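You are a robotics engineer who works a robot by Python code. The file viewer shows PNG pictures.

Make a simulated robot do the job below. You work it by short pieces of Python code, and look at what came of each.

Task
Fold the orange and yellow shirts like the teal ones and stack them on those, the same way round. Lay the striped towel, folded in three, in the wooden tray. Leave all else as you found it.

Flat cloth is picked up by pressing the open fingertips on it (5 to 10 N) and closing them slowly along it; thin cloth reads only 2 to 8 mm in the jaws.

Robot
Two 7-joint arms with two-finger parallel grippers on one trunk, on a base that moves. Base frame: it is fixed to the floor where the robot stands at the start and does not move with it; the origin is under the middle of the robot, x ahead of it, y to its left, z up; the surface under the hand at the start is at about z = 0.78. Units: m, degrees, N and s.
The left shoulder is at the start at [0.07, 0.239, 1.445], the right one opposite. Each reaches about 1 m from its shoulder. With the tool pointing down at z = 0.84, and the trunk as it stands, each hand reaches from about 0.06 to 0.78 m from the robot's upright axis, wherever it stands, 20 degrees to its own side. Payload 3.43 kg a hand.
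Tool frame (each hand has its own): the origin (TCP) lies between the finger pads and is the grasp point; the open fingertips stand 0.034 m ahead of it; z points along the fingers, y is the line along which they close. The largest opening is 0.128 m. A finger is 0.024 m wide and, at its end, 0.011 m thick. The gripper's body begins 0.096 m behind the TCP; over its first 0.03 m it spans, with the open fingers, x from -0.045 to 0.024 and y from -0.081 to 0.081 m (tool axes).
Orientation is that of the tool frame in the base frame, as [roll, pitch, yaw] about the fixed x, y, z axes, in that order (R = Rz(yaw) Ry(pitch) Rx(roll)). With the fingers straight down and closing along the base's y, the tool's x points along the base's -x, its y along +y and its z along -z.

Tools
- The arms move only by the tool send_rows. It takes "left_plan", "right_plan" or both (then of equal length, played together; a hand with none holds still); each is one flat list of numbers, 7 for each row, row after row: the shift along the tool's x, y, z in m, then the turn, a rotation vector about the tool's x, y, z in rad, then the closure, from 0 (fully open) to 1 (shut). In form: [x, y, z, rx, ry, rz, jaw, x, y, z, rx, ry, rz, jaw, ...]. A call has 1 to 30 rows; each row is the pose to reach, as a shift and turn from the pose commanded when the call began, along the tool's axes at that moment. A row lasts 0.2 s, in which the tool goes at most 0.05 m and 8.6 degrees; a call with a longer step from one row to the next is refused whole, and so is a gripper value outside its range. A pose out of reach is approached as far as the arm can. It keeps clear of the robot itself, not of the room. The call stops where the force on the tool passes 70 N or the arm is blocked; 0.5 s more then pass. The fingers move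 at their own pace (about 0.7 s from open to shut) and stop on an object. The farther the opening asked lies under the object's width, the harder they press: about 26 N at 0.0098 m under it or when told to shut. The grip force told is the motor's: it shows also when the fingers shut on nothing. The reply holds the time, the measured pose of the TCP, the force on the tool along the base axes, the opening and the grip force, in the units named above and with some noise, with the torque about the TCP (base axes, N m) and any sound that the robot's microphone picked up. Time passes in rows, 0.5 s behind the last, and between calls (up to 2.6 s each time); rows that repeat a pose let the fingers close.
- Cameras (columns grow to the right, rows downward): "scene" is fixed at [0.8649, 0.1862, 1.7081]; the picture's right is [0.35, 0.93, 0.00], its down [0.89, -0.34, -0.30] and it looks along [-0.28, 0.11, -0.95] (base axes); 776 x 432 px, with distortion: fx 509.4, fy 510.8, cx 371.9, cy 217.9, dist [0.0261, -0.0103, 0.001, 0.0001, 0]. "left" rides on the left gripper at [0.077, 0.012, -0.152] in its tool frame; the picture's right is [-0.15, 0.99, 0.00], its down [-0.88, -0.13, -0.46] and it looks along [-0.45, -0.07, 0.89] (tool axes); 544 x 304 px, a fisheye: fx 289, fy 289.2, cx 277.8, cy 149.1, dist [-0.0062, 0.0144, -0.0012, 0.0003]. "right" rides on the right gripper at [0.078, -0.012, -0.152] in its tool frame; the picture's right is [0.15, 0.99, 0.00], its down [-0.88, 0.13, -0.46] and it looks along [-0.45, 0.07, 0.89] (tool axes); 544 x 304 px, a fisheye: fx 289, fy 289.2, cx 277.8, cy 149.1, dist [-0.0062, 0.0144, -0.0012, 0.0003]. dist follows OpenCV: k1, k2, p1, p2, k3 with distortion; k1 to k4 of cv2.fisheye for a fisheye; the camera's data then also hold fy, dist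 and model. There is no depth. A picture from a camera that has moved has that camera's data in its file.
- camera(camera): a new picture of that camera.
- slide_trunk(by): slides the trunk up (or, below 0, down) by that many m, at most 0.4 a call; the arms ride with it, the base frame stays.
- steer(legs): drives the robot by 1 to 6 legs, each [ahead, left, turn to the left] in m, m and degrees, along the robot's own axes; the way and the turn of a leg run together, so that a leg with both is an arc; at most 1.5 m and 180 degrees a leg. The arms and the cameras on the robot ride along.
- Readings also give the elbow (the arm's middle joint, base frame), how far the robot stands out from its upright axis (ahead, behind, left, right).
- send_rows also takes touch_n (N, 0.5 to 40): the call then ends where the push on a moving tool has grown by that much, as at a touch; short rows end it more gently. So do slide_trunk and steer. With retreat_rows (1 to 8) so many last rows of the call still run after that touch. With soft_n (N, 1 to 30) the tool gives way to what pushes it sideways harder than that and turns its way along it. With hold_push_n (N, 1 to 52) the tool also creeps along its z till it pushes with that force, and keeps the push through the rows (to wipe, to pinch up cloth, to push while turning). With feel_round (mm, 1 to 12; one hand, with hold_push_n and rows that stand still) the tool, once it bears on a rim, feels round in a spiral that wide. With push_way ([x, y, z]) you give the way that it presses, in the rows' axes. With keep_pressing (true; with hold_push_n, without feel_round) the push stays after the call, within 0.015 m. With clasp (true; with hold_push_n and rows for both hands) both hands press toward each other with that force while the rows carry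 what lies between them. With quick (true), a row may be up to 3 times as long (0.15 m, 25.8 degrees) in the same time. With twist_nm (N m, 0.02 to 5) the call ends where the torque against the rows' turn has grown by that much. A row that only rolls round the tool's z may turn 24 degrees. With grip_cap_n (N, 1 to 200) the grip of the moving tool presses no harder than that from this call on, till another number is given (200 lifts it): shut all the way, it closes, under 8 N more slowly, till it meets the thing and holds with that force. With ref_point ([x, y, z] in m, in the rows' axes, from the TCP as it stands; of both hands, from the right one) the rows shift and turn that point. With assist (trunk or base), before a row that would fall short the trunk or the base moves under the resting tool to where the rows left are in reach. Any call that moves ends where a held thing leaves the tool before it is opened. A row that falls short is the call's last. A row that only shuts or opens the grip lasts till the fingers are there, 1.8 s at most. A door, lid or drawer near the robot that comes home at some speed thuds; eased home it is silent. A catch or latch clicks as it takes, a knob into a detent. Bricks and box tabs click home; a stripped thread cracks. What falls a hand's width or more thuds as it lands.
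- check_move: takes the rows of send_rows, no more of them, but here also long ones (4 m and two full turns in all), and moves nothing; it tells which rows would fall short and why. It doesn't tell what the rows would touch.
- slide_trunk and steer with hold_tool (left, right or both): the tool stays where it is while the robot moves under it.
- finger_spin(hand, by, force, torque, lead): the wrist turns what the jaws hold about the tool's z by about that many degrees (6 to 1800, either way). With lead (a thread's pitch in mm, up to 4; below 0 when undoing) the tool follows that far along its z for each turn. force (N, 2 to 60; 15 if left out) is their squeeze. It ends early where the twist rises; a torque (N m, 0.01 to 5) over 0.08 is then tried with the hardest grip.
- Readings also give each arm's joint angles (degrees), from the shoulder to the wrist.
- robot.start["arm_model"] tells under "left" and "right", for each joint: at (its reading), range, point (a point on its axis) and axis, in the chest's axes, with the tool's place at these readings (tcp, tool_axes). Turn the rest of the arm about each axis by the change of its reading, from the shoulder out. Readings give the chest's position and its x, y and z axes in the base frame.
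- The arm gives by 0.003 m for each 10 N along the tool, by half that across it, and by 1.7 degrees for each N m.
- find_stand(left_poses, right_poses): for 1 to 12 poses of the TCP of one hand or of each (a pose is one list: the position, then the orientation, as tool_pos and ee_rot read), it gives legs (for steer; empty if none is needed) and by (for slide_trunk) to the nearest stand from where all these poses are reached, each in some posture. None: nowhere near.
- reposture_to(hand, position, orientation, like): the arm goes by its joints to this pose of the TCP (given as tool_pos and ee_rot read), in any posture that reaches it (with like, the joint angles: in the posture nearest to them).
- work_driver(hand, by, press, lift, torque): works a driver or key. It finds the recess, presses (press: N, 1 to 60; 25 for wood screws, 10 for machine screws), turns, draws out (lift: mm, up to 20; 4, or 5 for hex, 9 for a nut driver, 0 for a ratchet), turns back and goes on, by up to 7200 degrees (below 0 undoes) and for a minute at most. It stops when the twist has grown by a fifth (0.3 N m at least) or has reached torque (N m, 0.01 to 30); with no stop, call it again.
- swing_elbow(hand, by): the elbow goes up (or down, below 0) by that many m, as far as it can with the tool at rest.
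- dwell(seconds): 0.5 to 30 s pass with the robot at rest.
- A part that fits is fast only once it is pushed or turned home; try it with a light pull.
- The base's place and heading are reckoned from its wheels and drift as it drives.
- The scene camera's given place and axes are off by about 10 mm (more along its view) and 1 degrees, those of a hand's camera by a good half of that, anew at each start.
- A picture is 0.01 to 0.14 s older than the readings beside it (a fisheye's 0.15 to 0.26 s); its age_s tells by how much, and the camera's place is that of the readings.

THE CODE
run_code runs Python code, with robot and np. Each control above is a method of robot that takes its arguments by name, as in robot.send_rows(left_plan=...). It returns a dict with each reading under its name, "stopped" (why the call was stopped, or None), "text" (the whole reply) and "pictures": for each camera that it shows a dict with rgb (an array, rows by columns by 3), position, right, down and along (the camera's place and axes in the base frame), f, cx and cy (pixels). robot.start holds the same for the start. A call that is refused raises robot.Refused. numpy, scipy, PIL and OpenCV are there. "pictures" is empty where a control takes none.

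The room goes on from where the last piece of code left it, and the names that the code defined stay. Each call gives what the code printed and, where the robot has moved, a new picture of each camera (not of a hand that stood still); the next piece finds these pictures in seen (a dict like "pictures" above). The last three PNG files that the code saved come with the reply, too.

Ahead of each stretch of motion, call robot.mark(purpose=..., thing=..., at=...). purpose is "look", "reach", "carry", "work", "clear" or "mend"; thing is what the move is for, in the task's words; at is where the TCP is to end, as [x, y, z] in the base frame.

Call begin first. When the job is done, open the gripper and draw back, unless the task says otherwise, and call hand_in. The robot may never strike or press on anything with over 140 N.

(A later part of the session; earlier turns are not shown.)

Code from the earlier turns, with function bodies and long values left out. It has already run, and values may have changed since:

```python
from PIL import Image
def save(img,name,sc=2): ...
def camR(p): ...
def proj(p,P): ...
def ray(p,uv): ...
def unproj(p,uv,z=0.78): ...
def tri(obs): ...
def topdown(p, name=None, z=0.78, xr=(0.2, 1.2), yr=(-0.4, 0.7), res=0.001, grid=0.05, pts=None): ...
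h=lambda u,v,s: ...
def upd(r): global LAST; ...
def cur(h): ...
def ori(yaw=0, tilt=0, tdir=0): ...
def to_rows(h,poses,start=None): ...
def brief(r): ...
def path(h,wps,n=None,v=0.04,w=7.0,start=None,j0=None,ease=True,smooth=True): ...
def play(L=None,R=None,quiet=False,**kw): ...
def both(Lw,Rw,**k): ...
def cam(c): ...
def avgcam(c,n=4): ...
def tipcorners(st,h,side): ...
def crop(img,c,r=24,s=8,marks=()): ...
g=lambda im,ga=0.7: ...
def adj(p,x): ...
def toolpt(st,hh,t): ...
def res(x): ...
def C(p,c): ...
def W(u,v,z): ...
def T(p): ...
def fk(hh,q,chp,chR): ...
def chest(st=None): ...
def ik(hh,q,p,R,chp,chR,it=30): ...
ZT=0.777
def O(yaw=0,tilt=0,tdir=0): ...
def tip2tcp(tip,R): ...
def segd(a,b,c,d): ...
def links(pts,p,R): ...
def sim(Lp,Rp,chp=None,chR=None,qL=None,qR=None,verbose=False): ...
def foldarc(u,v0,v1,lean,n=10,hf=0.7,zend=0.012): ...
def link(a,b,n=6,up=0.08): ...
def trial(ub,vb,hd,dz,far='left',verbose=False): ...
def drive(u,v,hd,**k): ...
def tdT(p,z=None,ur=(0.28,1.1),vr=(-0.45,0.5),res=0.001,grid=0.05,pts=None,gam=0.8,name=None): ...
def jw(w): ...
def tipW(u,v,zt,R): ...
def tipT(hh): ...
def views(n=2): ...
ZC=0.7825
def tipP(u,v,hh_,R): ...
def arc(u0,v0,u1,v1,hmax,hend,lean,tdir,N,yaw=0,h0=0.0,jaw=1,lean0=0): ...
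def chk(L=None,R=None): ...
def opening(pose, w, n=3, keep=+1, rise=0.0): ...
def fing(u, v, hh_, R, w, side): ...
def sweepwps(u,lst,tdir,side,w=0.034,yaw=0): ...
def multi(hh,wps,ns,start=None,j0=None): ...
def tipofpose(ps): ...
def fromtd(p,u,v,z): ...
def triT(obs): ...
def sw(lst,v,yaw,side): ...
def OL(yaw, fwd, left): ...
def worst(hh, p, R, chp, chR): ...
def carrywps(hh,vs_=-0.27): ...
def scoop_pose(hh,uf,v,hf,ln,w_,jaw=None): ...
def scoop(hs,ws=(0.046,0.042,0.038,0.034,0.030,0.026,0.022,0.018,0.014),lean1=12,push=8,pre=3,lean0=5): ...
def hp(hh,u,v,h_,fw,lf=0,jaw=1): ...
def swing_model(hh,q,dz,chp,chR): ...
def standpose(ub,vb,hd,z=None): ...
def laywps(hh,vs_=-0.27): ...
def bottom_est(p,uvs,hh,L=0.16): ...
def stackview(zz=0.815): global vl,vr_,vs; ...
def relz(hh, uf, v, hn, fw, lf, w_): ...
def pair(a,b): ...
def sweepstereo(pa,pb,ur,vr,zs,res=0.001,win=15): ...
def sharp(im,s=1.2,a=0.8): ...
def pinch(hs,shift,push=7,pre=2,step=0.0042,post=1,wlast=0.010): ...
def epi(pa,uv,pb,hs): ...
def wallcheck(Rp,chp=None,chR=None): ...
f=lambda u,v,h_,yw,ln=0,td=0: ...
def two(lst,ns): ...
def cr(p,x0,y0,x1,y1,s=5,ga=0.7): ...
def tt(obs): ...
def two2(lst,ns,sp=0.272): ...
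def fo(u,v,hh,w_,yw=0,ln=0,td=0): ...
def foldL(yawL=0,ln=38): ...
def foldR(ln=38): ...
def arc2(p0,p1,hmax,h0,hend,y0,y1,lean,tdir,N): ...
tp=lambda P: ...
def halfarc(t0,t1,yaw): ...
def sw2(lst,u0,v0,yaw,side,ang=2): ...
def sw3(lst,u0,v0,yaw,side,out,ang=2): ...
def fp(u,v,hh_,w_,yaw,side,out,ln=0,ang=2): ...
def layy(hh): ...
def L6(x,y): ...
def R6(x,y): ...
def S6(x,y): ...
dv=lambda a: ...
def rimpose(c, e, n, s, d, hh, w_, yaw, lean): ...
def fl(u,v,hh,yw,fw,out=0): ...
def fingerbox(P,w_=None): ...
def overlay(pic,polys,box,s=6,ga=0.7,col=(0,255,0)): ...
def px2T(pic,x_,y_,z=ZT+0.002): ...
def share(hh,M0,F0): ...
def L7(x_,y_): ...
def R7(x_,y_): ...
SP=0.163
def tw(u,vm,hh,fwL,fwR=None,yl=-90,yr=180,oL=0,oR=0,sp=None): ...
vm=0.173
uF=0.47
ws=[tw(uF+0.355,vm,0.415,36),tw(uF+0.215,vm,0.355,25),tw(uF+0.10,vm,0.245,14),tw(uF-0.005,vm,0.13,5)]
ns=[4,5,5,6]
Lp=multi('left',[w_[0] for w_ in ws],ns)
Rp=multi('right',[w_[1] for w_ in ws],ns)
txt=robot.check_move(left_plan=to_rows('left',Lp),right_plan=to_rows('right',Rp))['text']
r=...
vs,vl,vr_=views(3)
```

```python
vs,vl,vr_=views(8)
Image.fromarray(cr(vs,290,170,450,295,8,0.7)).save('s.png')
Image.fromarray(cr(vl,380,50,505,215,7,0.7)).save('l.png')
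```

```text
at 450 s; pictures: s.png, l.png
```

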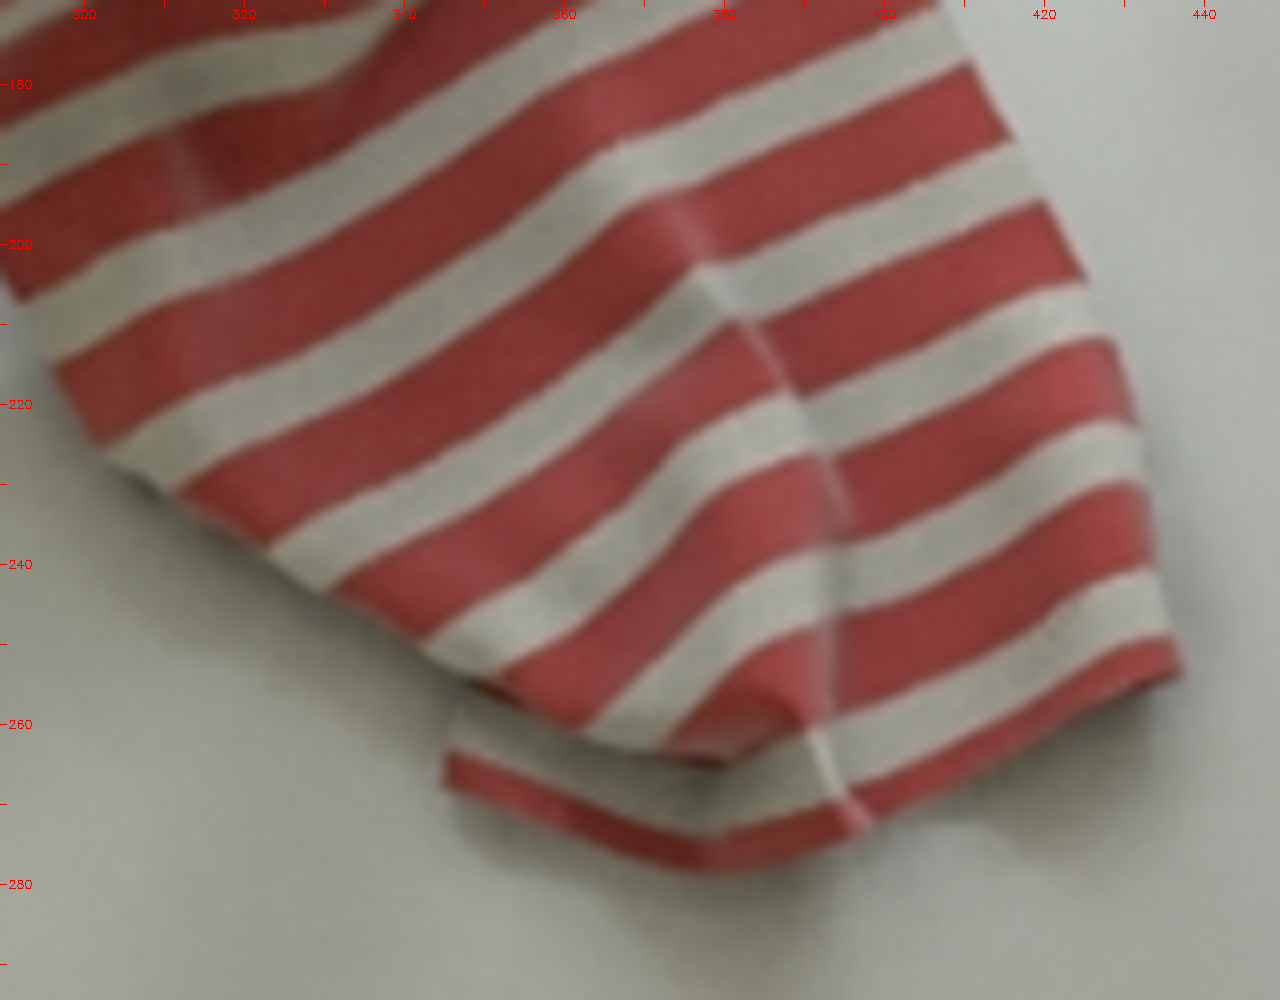

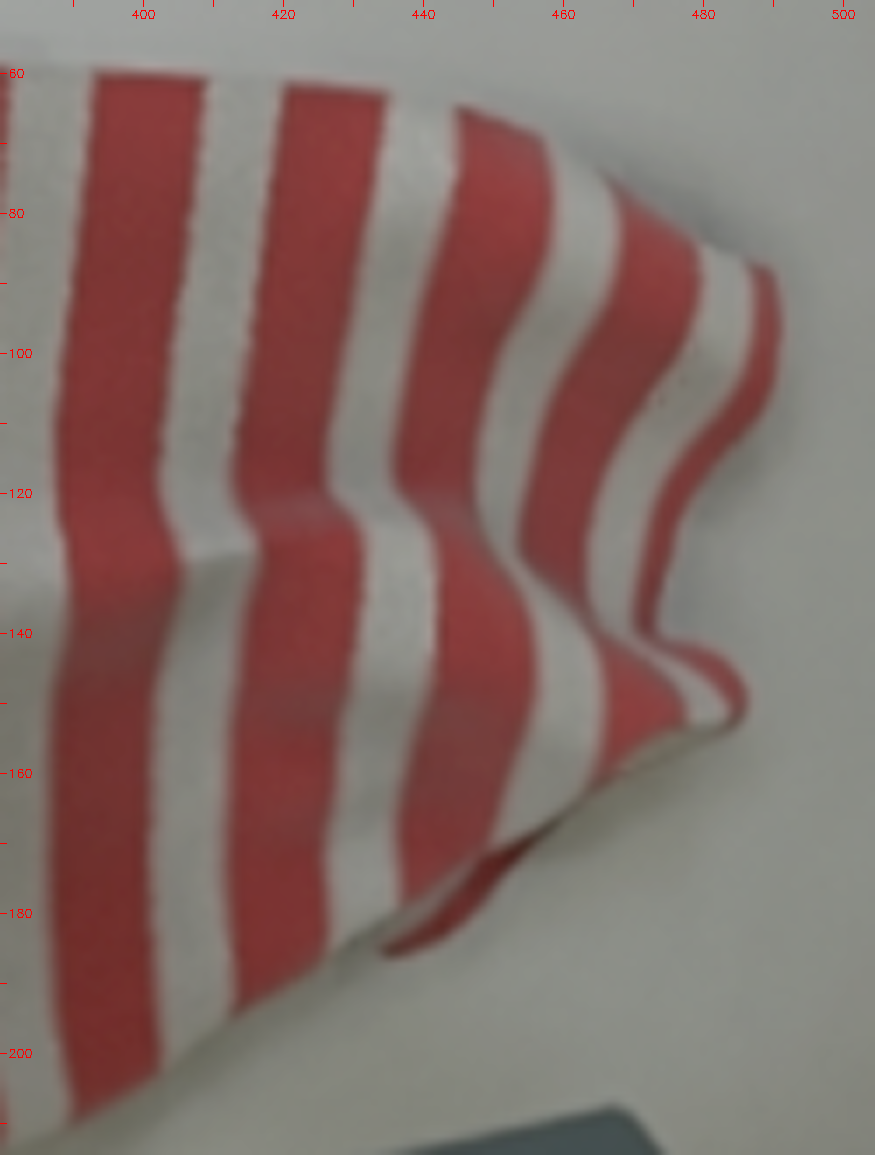

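```python
Image.fromarray(cr(vs,335,80,450,265,6,0.7)).save('s.png')
Image.fromarray(cr(vl,265,45,500,130,6,0.7)).save('l.png')
a=tdT(vl,ZT+0.002,(0.40,0.82),(0.0,0.34),0.0005,0.02); b=tdT(vs,ZT+0.002,(0.40,0.82),(0.0,0.34),0.0005,0.02)
Image.fromarray(np.hstack([a,b])).save('td.png')
```

```text
at 450 s; pictures: s.png, l.png, td.png
```

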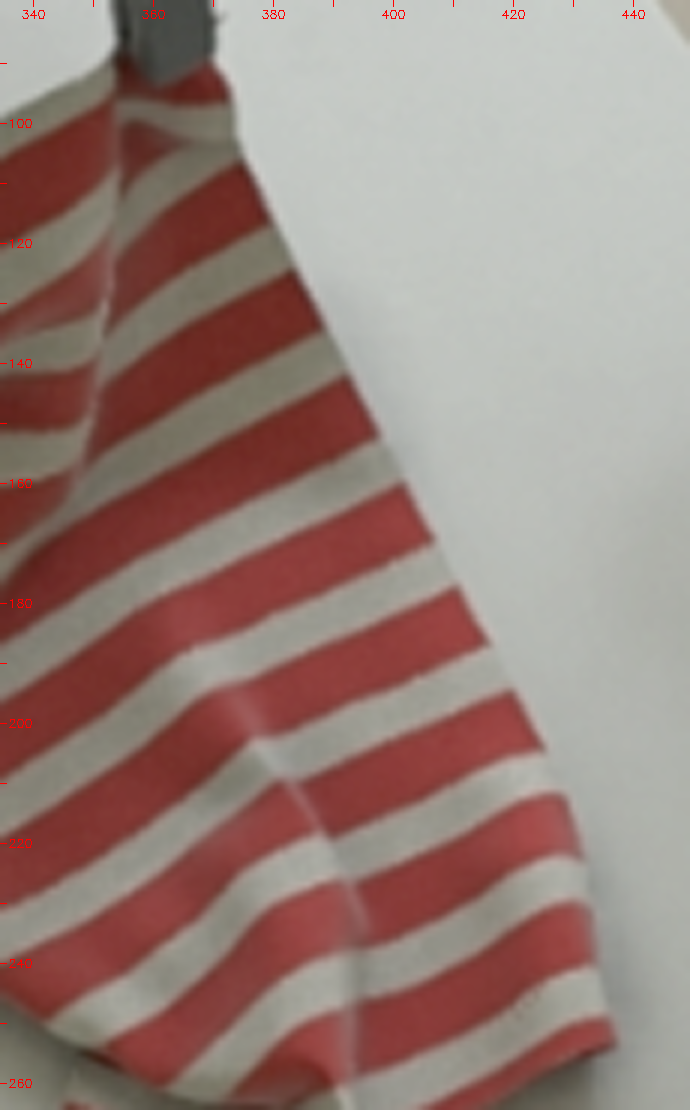

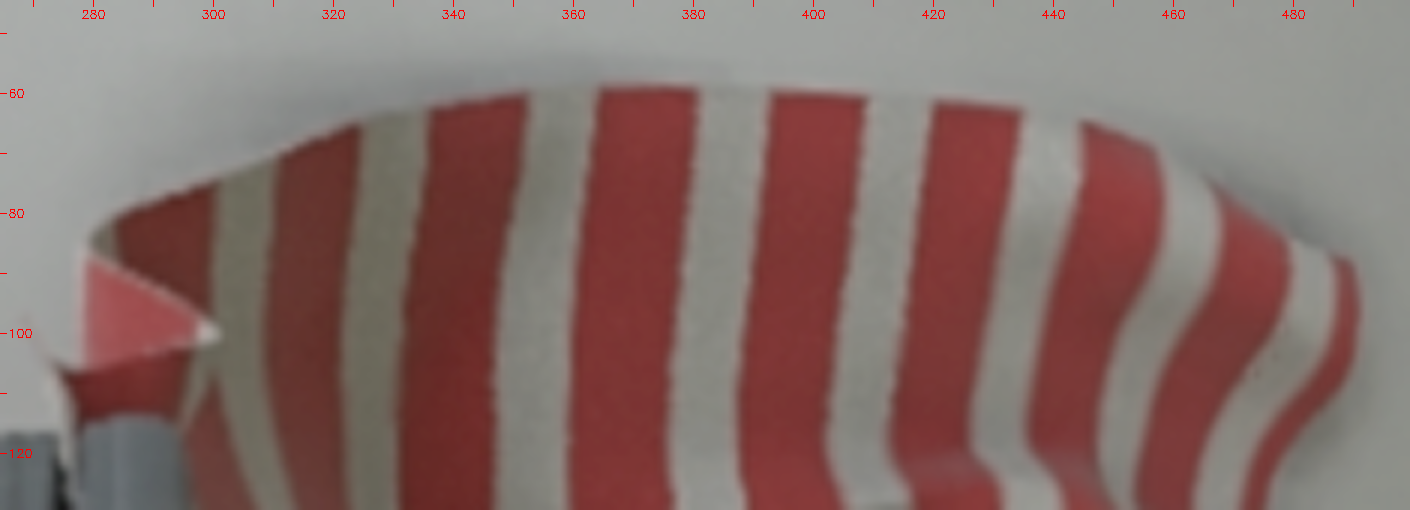

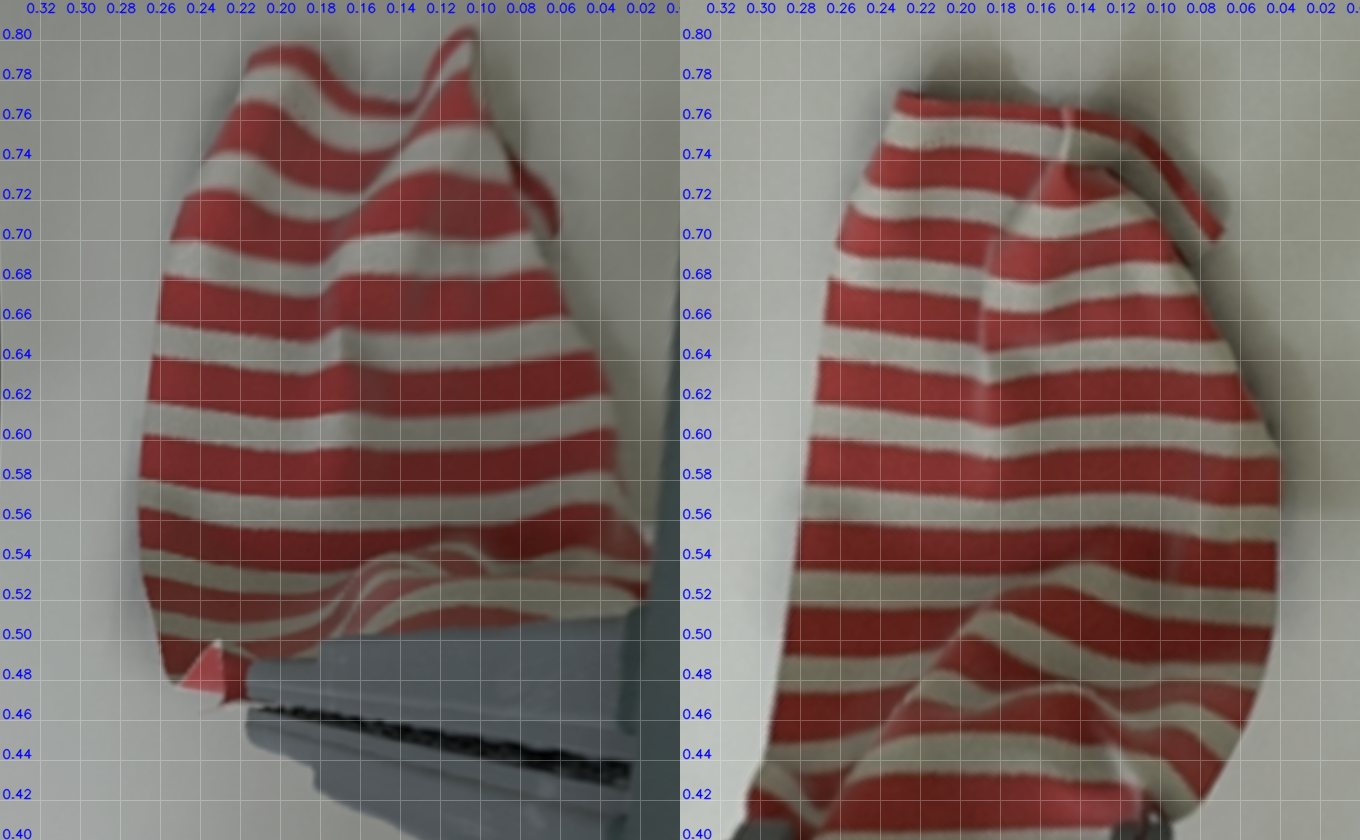

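```python
def tw2(u,vm_,hh,fw,sk=0.0):
    return fl(u+sk,vm_+SP/2,hh,-90,fw,0),fl(u-sk,vm_-SP/2,hh,180,fw,0)
ws=[tw2(0.515,0.167,0.112,-8,0.002),tw2(0.57,0.163,0.072,-22,0.003),tw2(0.603,0.161,0.034,-31,0.004),tw2(0.617,0.1605,0.013,-34,0.005)]
ns=[4,4,3,3]
Lp=multi('left',[w_[0] for w_ in ws],ns); Rp=multi('right',[w_[1] for w_ in ws],ns)
o,q=sim(Lp,Rp); print(o,np.round(q['left']),np.round(q['right']),wallcheck(Rp).min())
txt=robot.check_move(left_plan=to_rows('left',Lp),right_plan=to_rows('right',Rp))['text']; print(txt)
if 'every row is in reach' in txt:
    robot.mark(purpose='work',thing='striped towel',at=list(map(float,ws[-1][0][0])))
    r=play(Lp,Rp); print(T(r['right_elbow']))
    vs,vl,vr_=views(4)
    a=tdT(vl,ZT+0.006,(0.44,0.82),(-0.02,0.32),0.0006,0.02); b=tdT(vs,ZT+0.006,(0.44,0.82),(-0.02,0.32),0.0006,0.02); c=tdT(vr_,ZT+0.006,(0.44,0.82),(-0.02,0.32),0.0006,0.02)
    Image.fromarray(np.hstack([a,b,c])).save('td.png')
    save(g(vl['rgb'],0.7),'l.png',2); save(g(vr_['rgb'],0.7),'r.png',2)
```

```text
{'eL': 0.002, 'eR': 0.0, 'gap': 0.026, 'wall': 0.123, 'back': 0.239, 'lim': 7.903, 'body': 0.223} [ 62.  -8. -97.  10.  99. -94. -72.] [  59.    1.  -84.   28.   87.  -96. -153.] -0.247
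every row is in reach
t=453.6 stop=None
 L p=[0.5841, 0.3627, 0.8223] rot=[-146.1, -0.2, 101.3] F=[-0.4, -0.5, 0.3] w=0.0020 g=26.1 q=[61.5, -10.4, -96.0, 5.4, 97.2, -94.4, -74.0] el=[0.41, 0.389, 1.181]
 R p=[0.6035, 0.2011, 0.8241] rot=[-179.7, 33.7, 11.7] F=[-0.5, 0.6, -0.2] w=0.0030 g=3.0 q=[59.0, 3.9, -83.2, 34.8, 85.7, -96.0, -149.5] el=[0.488, 0.031, 1.165]
[ 0.48461428 -0.06522266  1.165     ]
at 454 s; pictures: scene, right, left, td.png, l.png, r.png
```

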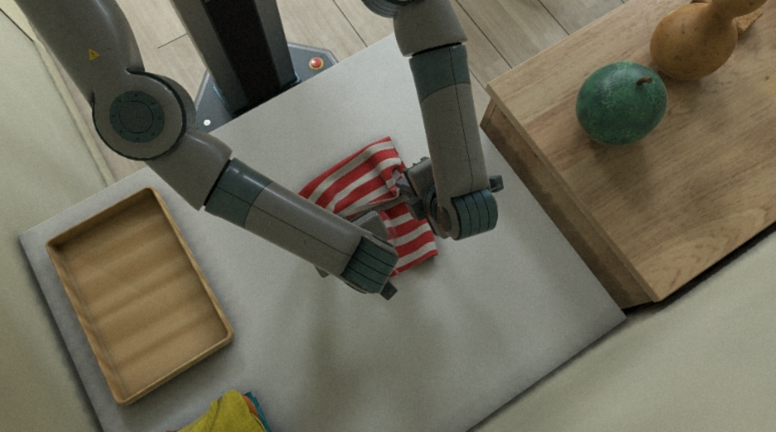

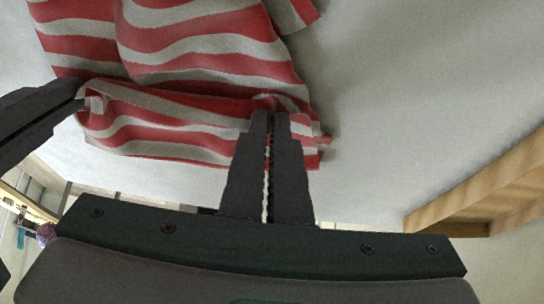

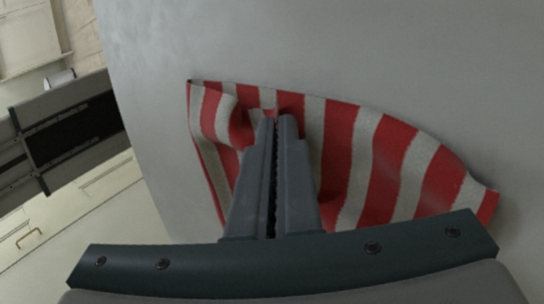

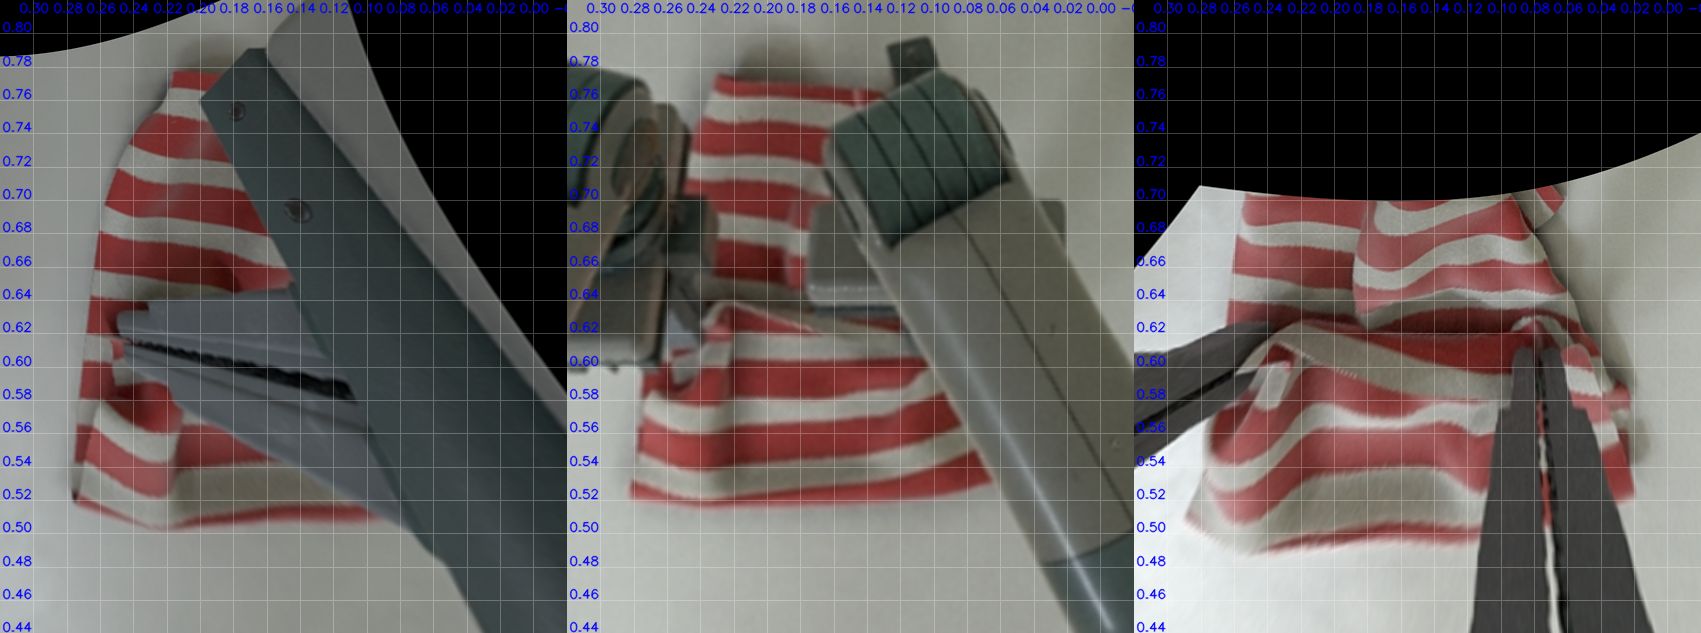

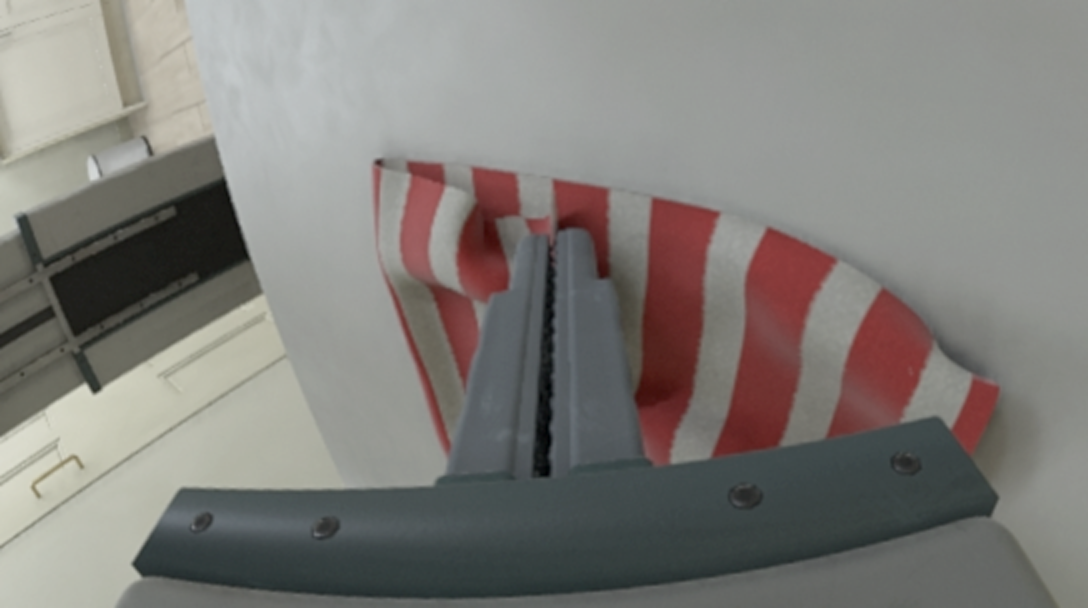

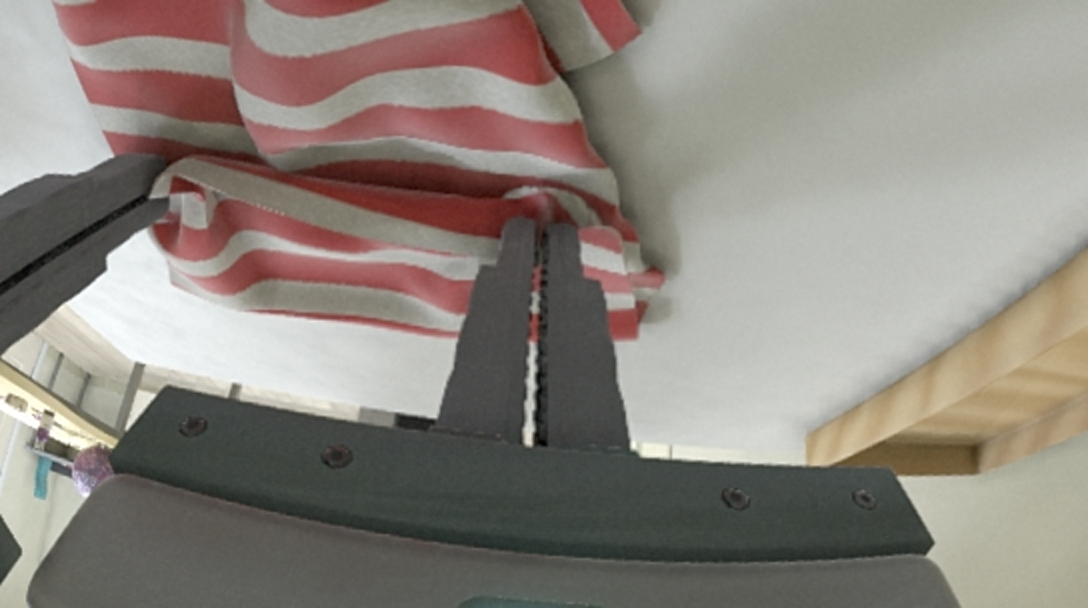

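```python
def flo(u,v,hh,yw,fw,out,w_):
    p,R,_=fl(u,v,hh,yw,fw,out); return (p,R,jw(w_))
tl=tipT('left')-[0,0,ZC-ZT]; tr=tipT('right')-[0,0,ZC-ZT]; print(tl,tr)
Lw=[flo(tl[0]-0.006,tl[1],tl[2]+0.006,-90,-32,0,0.018),flo(0.645,tl[1]+0.003,0.024,-90,-20,0,0.02),flo(0.69,0.25,0.07,-90,-6,0,0.03),flo(0.76,0.265,0.10,-90,5,0,0.04)]
Rw=[flo(tr[0],tr[1]-0.014,tr[2]+0.002,180,-33,0,0.032),flo(0.655,tr[1]-0.018,0.024,180,-20,0,0.036),flo(0.69,0.045,0.07,165,-6,0,0.04),flo(0.725,0.03,0.10,130,5,0,0.04)]
ns=[3,4,3,5]
Lp=multi('left',Lw,ns); Rp=multi('right',Rw,ns)
o,q=sim(Lp,Rp); print(o,np.round(q['left']),np.round(q['right']),wallcheck(Rp).min())
txt=robot.check_move(left_plan=to_rows('left',Lp),right_plan=to_rows('right',Rp))['text']; print(txt)
if 'every row is in reach' in txt:
    robot.mark(purpose='clear',thing='striped towel',at=list(map(float,Lw[-1][0])))
    r=play(Lp,Rp); print(T(r['right_elbow']))
    vs,vl,vr_=views(4)
    a=tdT(vl,ZT+0.006,(0.46,0.84),(-0.02,0.32),0.0006,0.02); b=tdT(vs,ZT+0.006,(0.46,0.84),(-0.02,0.32),0.0006,0.02); c=tdT(vr_,ZT+0.006,(0.46,0.84),(-0.02,0.32),0.0006,0.02)
    Image.fromarray(np.hstack([a,b,c])).save('td.png')
    save(g(vl['rgb'],0.7),'l.png',2); save(g(vr_['rgb'],0.7),'r.png',2)
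```

```text
[0.62488335 0.2413153  0.01157975] [0.61234048 0.07899443 0.01331395]
{'eL': 0.076, 'eR': 0.0, 'gap': 0.033, 'wall': 0.152, 'back': 0.191, 'lim': 1.0, 'body': 0.272} [  71.  -12. -101.    3.   95.  -74.  -76.] [ 63.  24. -80.  78.  62. -81. -76.] -0.221
every row is in reach
t=458.3 stop=None
 L p=[0.6876, 0.4079, 0.9173] rot=[175.1, 0.1, 101.1] F=[0.0, -0.1, -0.5] w=0.0409 g=0.1 q=[74.6, 17.1, -99.7, 68.8, 76.4, -68.5, -34.3] el=[0.408, 0.598, 1.267]
 R p=[0.7026, 0.1707, 0.9164] rot=[-176.4, -3.1, -38.9] F=[-0.1, 0.3, 0.5] w=0.0389 g=0.1 q=[62.2, 24.8, -78.8, 79.3, 61.4, -81.4, -76.2] el=[0.507, -0.122, 1.202]
[ 0.4732662  -0.21897968  1.202     ]
at 458 s; pictures: scene, right, left, td.png, l.png, r.png
```

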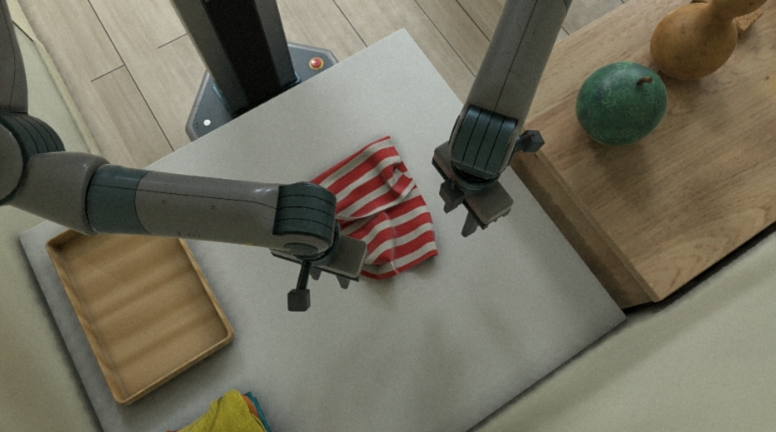

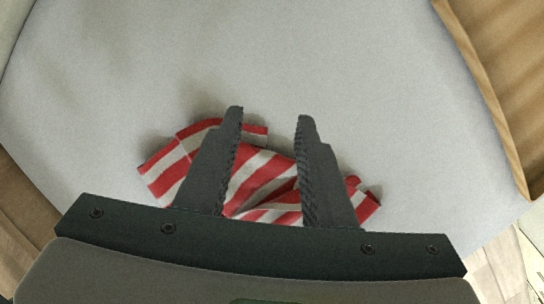

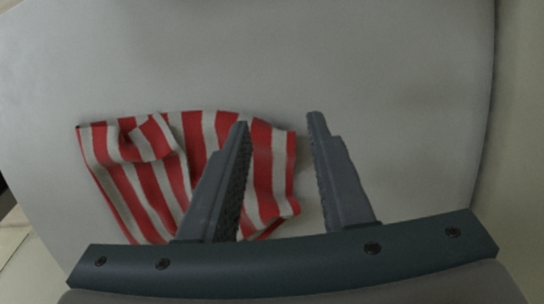

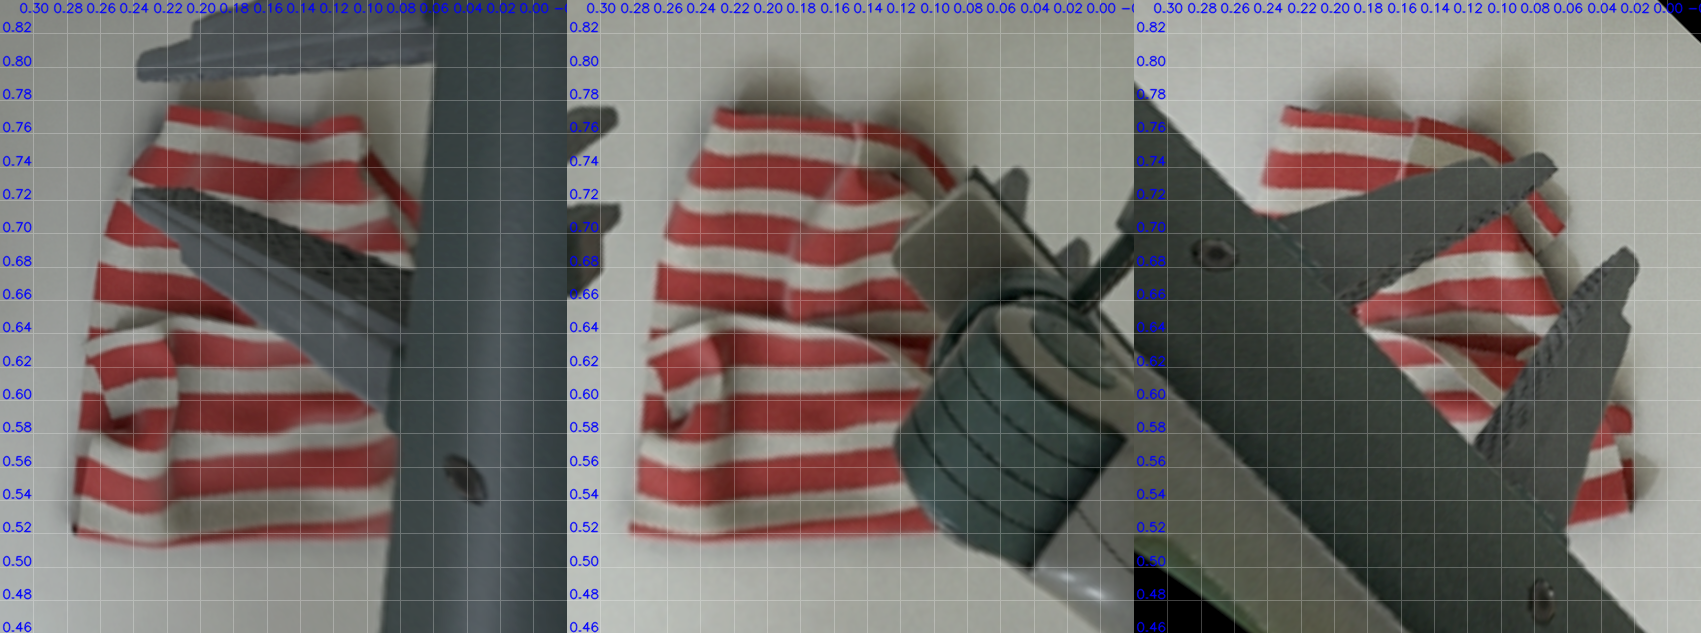

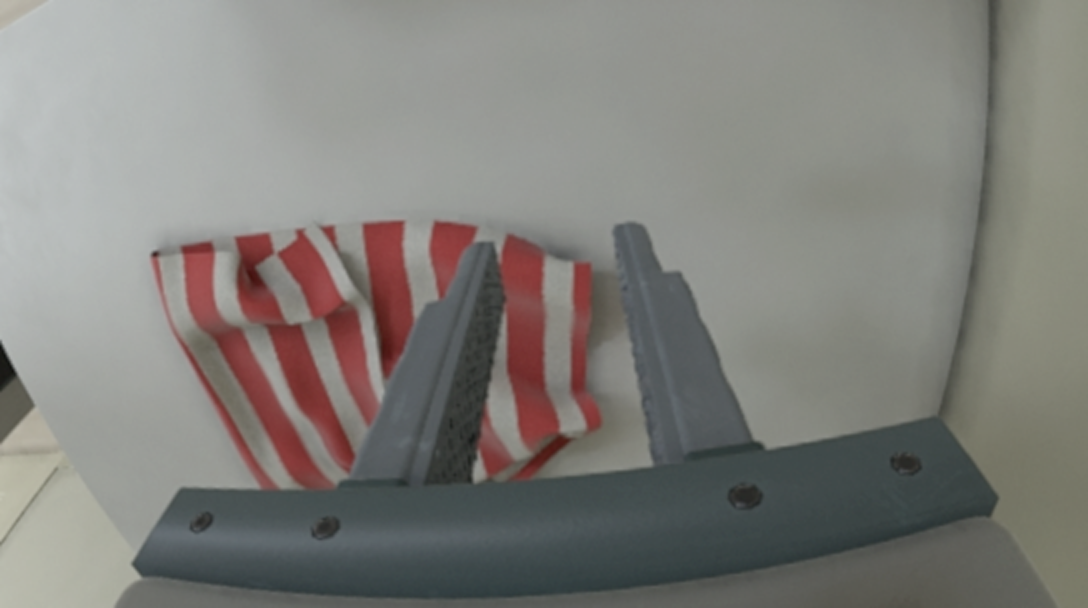

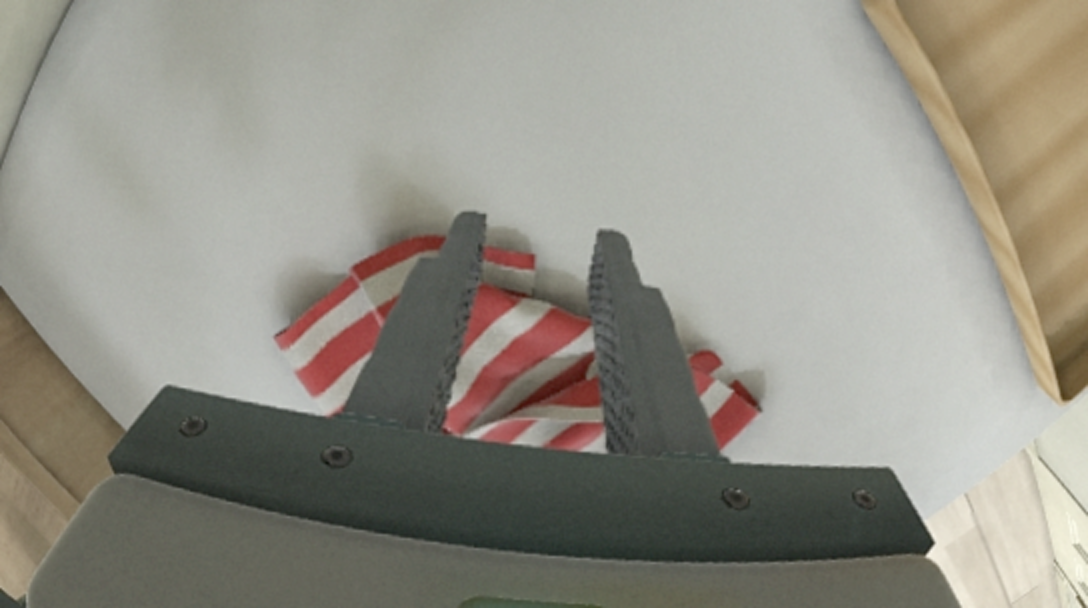

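```python
vs,vl,vr_=views(8)
Image.fromarray(cr(vr_,125,105,395,235,5,0.7)).save('r.png')
Image.fromarray(cr(vl,70,100,310,250,6,0.6)).save('l.png')
Image.fromarray(cr(vs,300,125,450,290,7,0.7)).save('s.png')
```

```text
at 458 s; pictures: r.png, l.png, s.png
```

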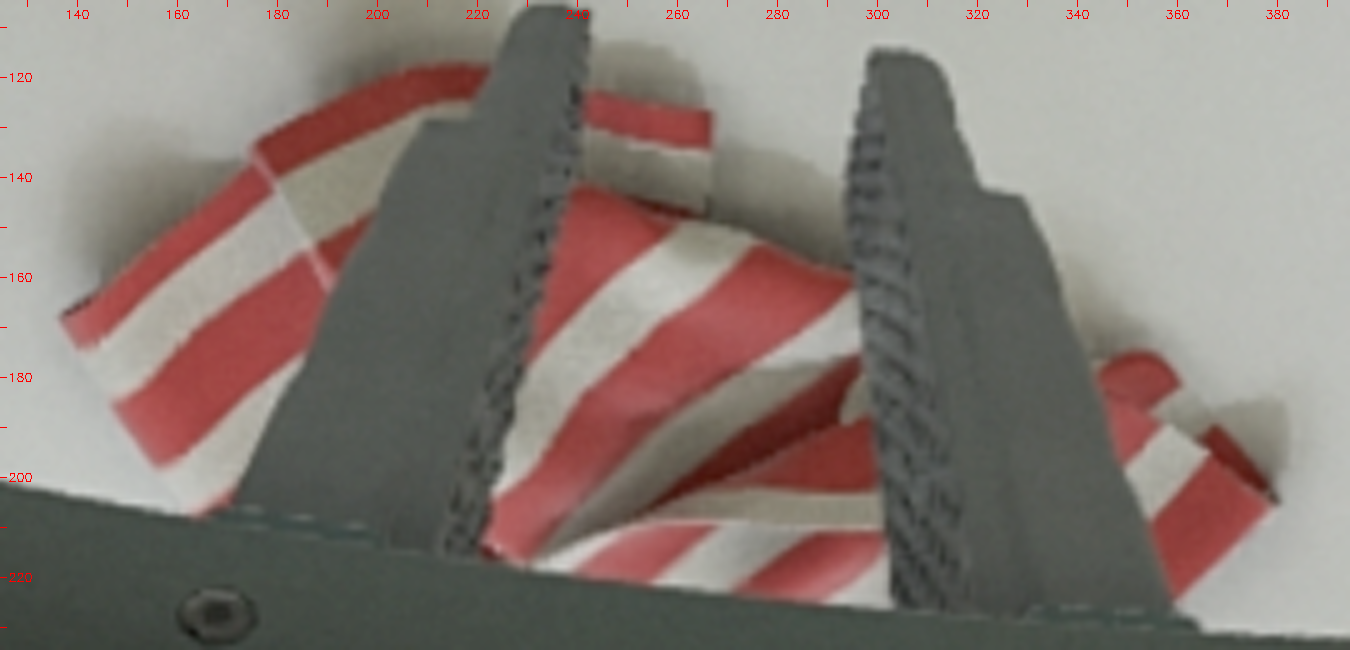

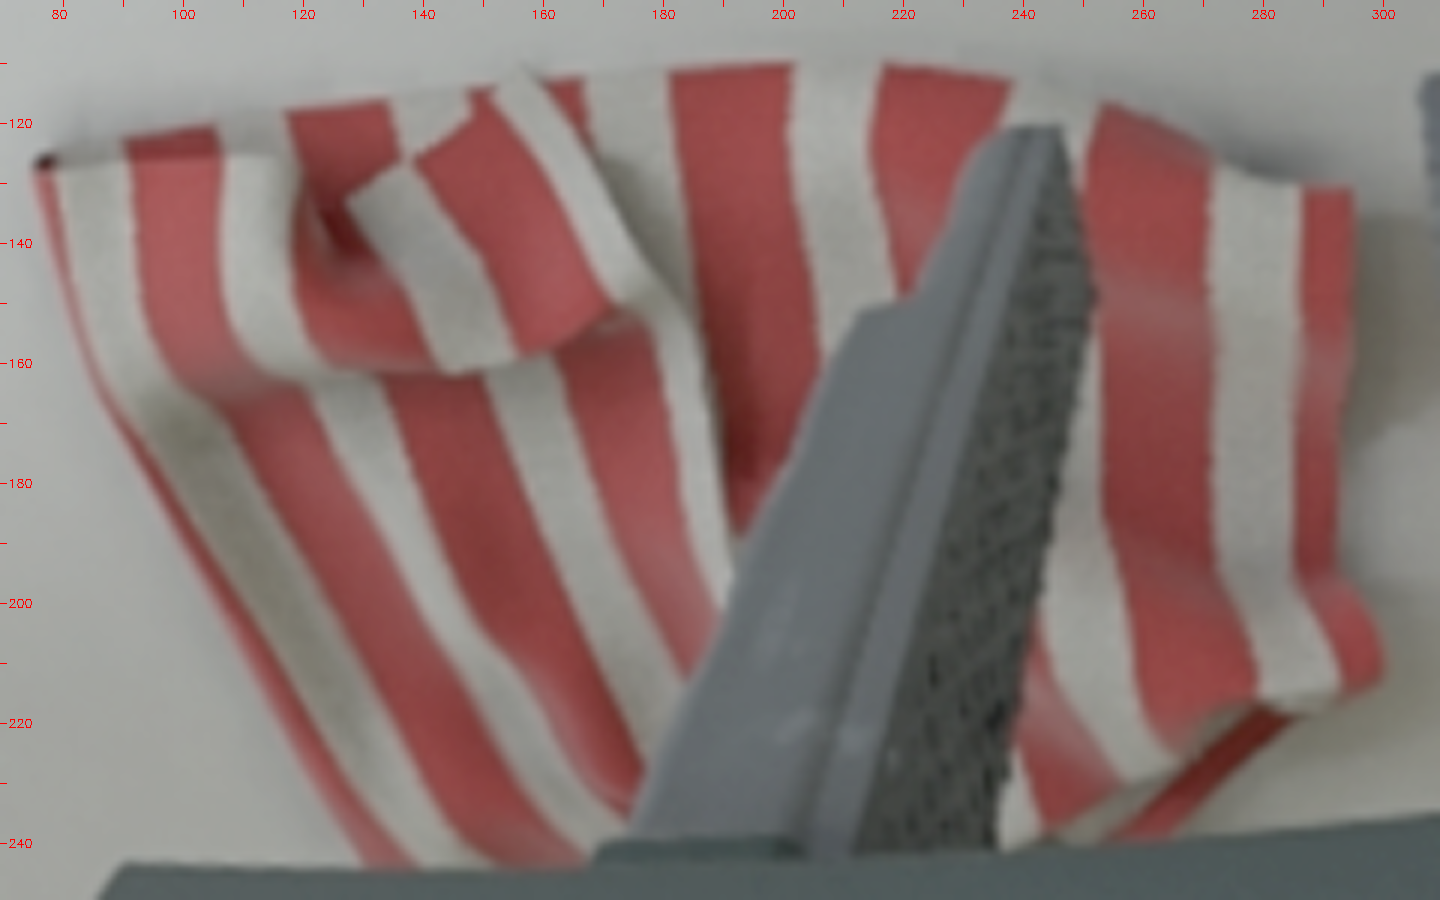

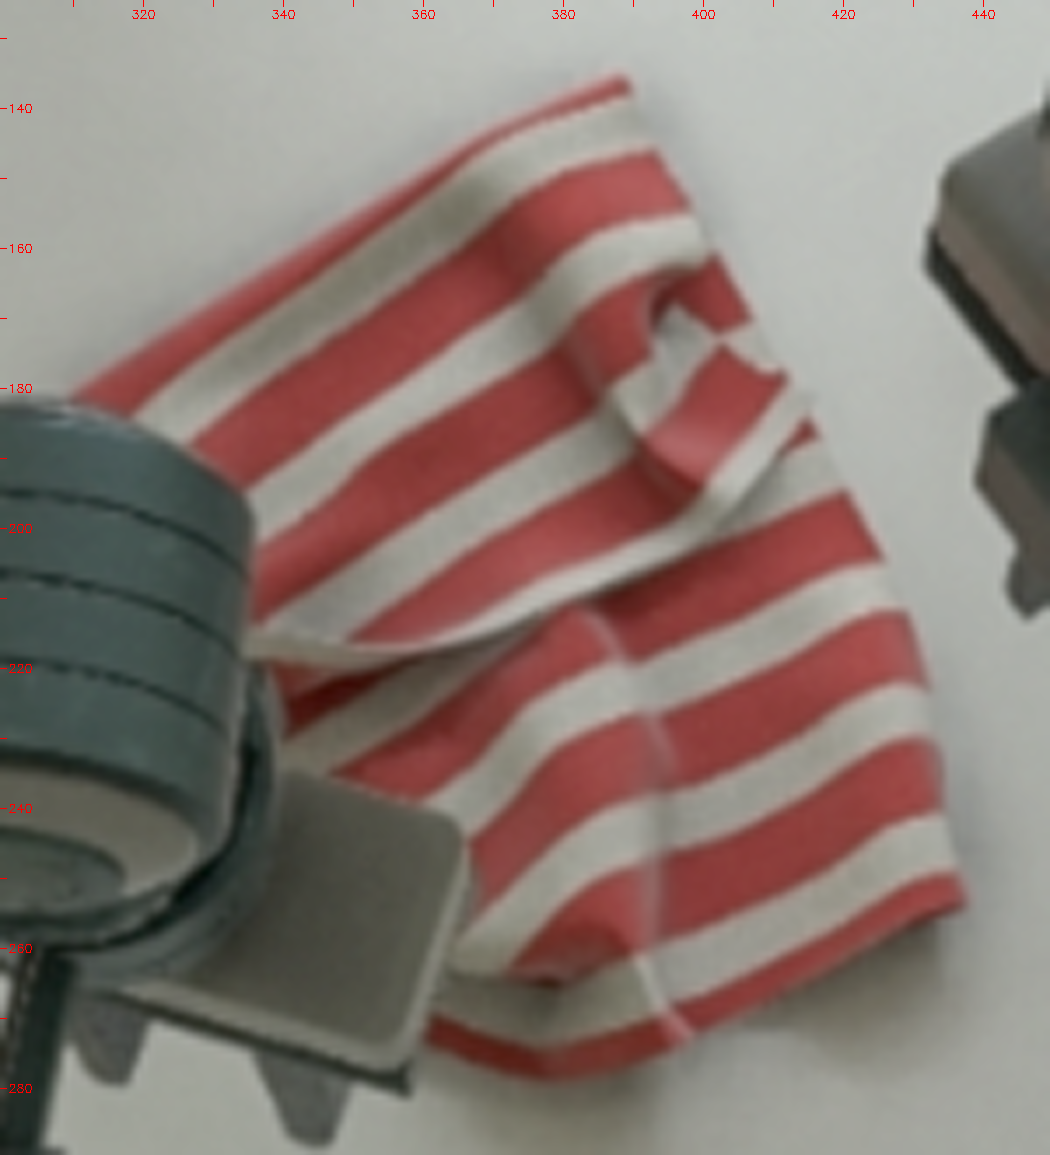

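```python
PL=flo(0.627,0.252,0.06,-90,0,0,0.0); PR=flo(0.605,0.11,0.085,110,0,-8,0.04)
Lp,Rp=both([PL],[PR]); print(len(Lp),sim(Lp,Rp)[0],wallcheck(Rp).min())
robot.mark(purpose='mend',thing='striped towel',at=list(map(float,PR[0])))
r=play(Lp,Rp); print(T(r['right_elbow']))
vs,vl,vr_=views(6)
a=tdT(vl,ZT+0.012,(0.48,0.80),(-0.02,0.30),0.0006,0.02); b=tdT(vs,ZT+0.012,(0.48,0.80),(-0.02,0.30),0.0006,0.02); c=tdT(vr_,ZT+0.012,(0.48,0.80),(-0.02,0.30),0.0006,0.02)
Image.fromarray(np.hstack([a,b,c])).save('td.png')
Image.fromarray(cr(vr_,130,20,400,220,5,0.7)).save('r.png')
```

```text
5 {'eL': 0.0, 'eR': 0.0, 'gap': 0.051, 'wall': 0.146, 'back': 0.243, 'lim': 31.626, 'body': 0.355} -0.231
t=459.8 stop=None
 L p=[0.5659, 0.37, 0.8766] rot=[-179.9, -0.1, 101.3] F=[0.3, 0.7, -0.4] w=0.0000 g=20.4 q=[70.8, 21.8, -103.4, 88.7, 71.3, -70.0, -17.5] el=[0.384, 0.627, 1.241]
 R p=[0.5723, 0.2226, 0.9007] rot=[-177.2, 7.2, -58.5] F=[0.0, -0.6, 0.3] w=0.0389 g=0.1 q=[53.9, 25.6, -76.4, 96.6, 60.3, -83.0, -43.2] el=[0.478, -0.133, 1.153]
[ 0.44267297 -0.22408401  1.153     ]
at 460 s; pictures: scene, right, left, td.png, r.png
```

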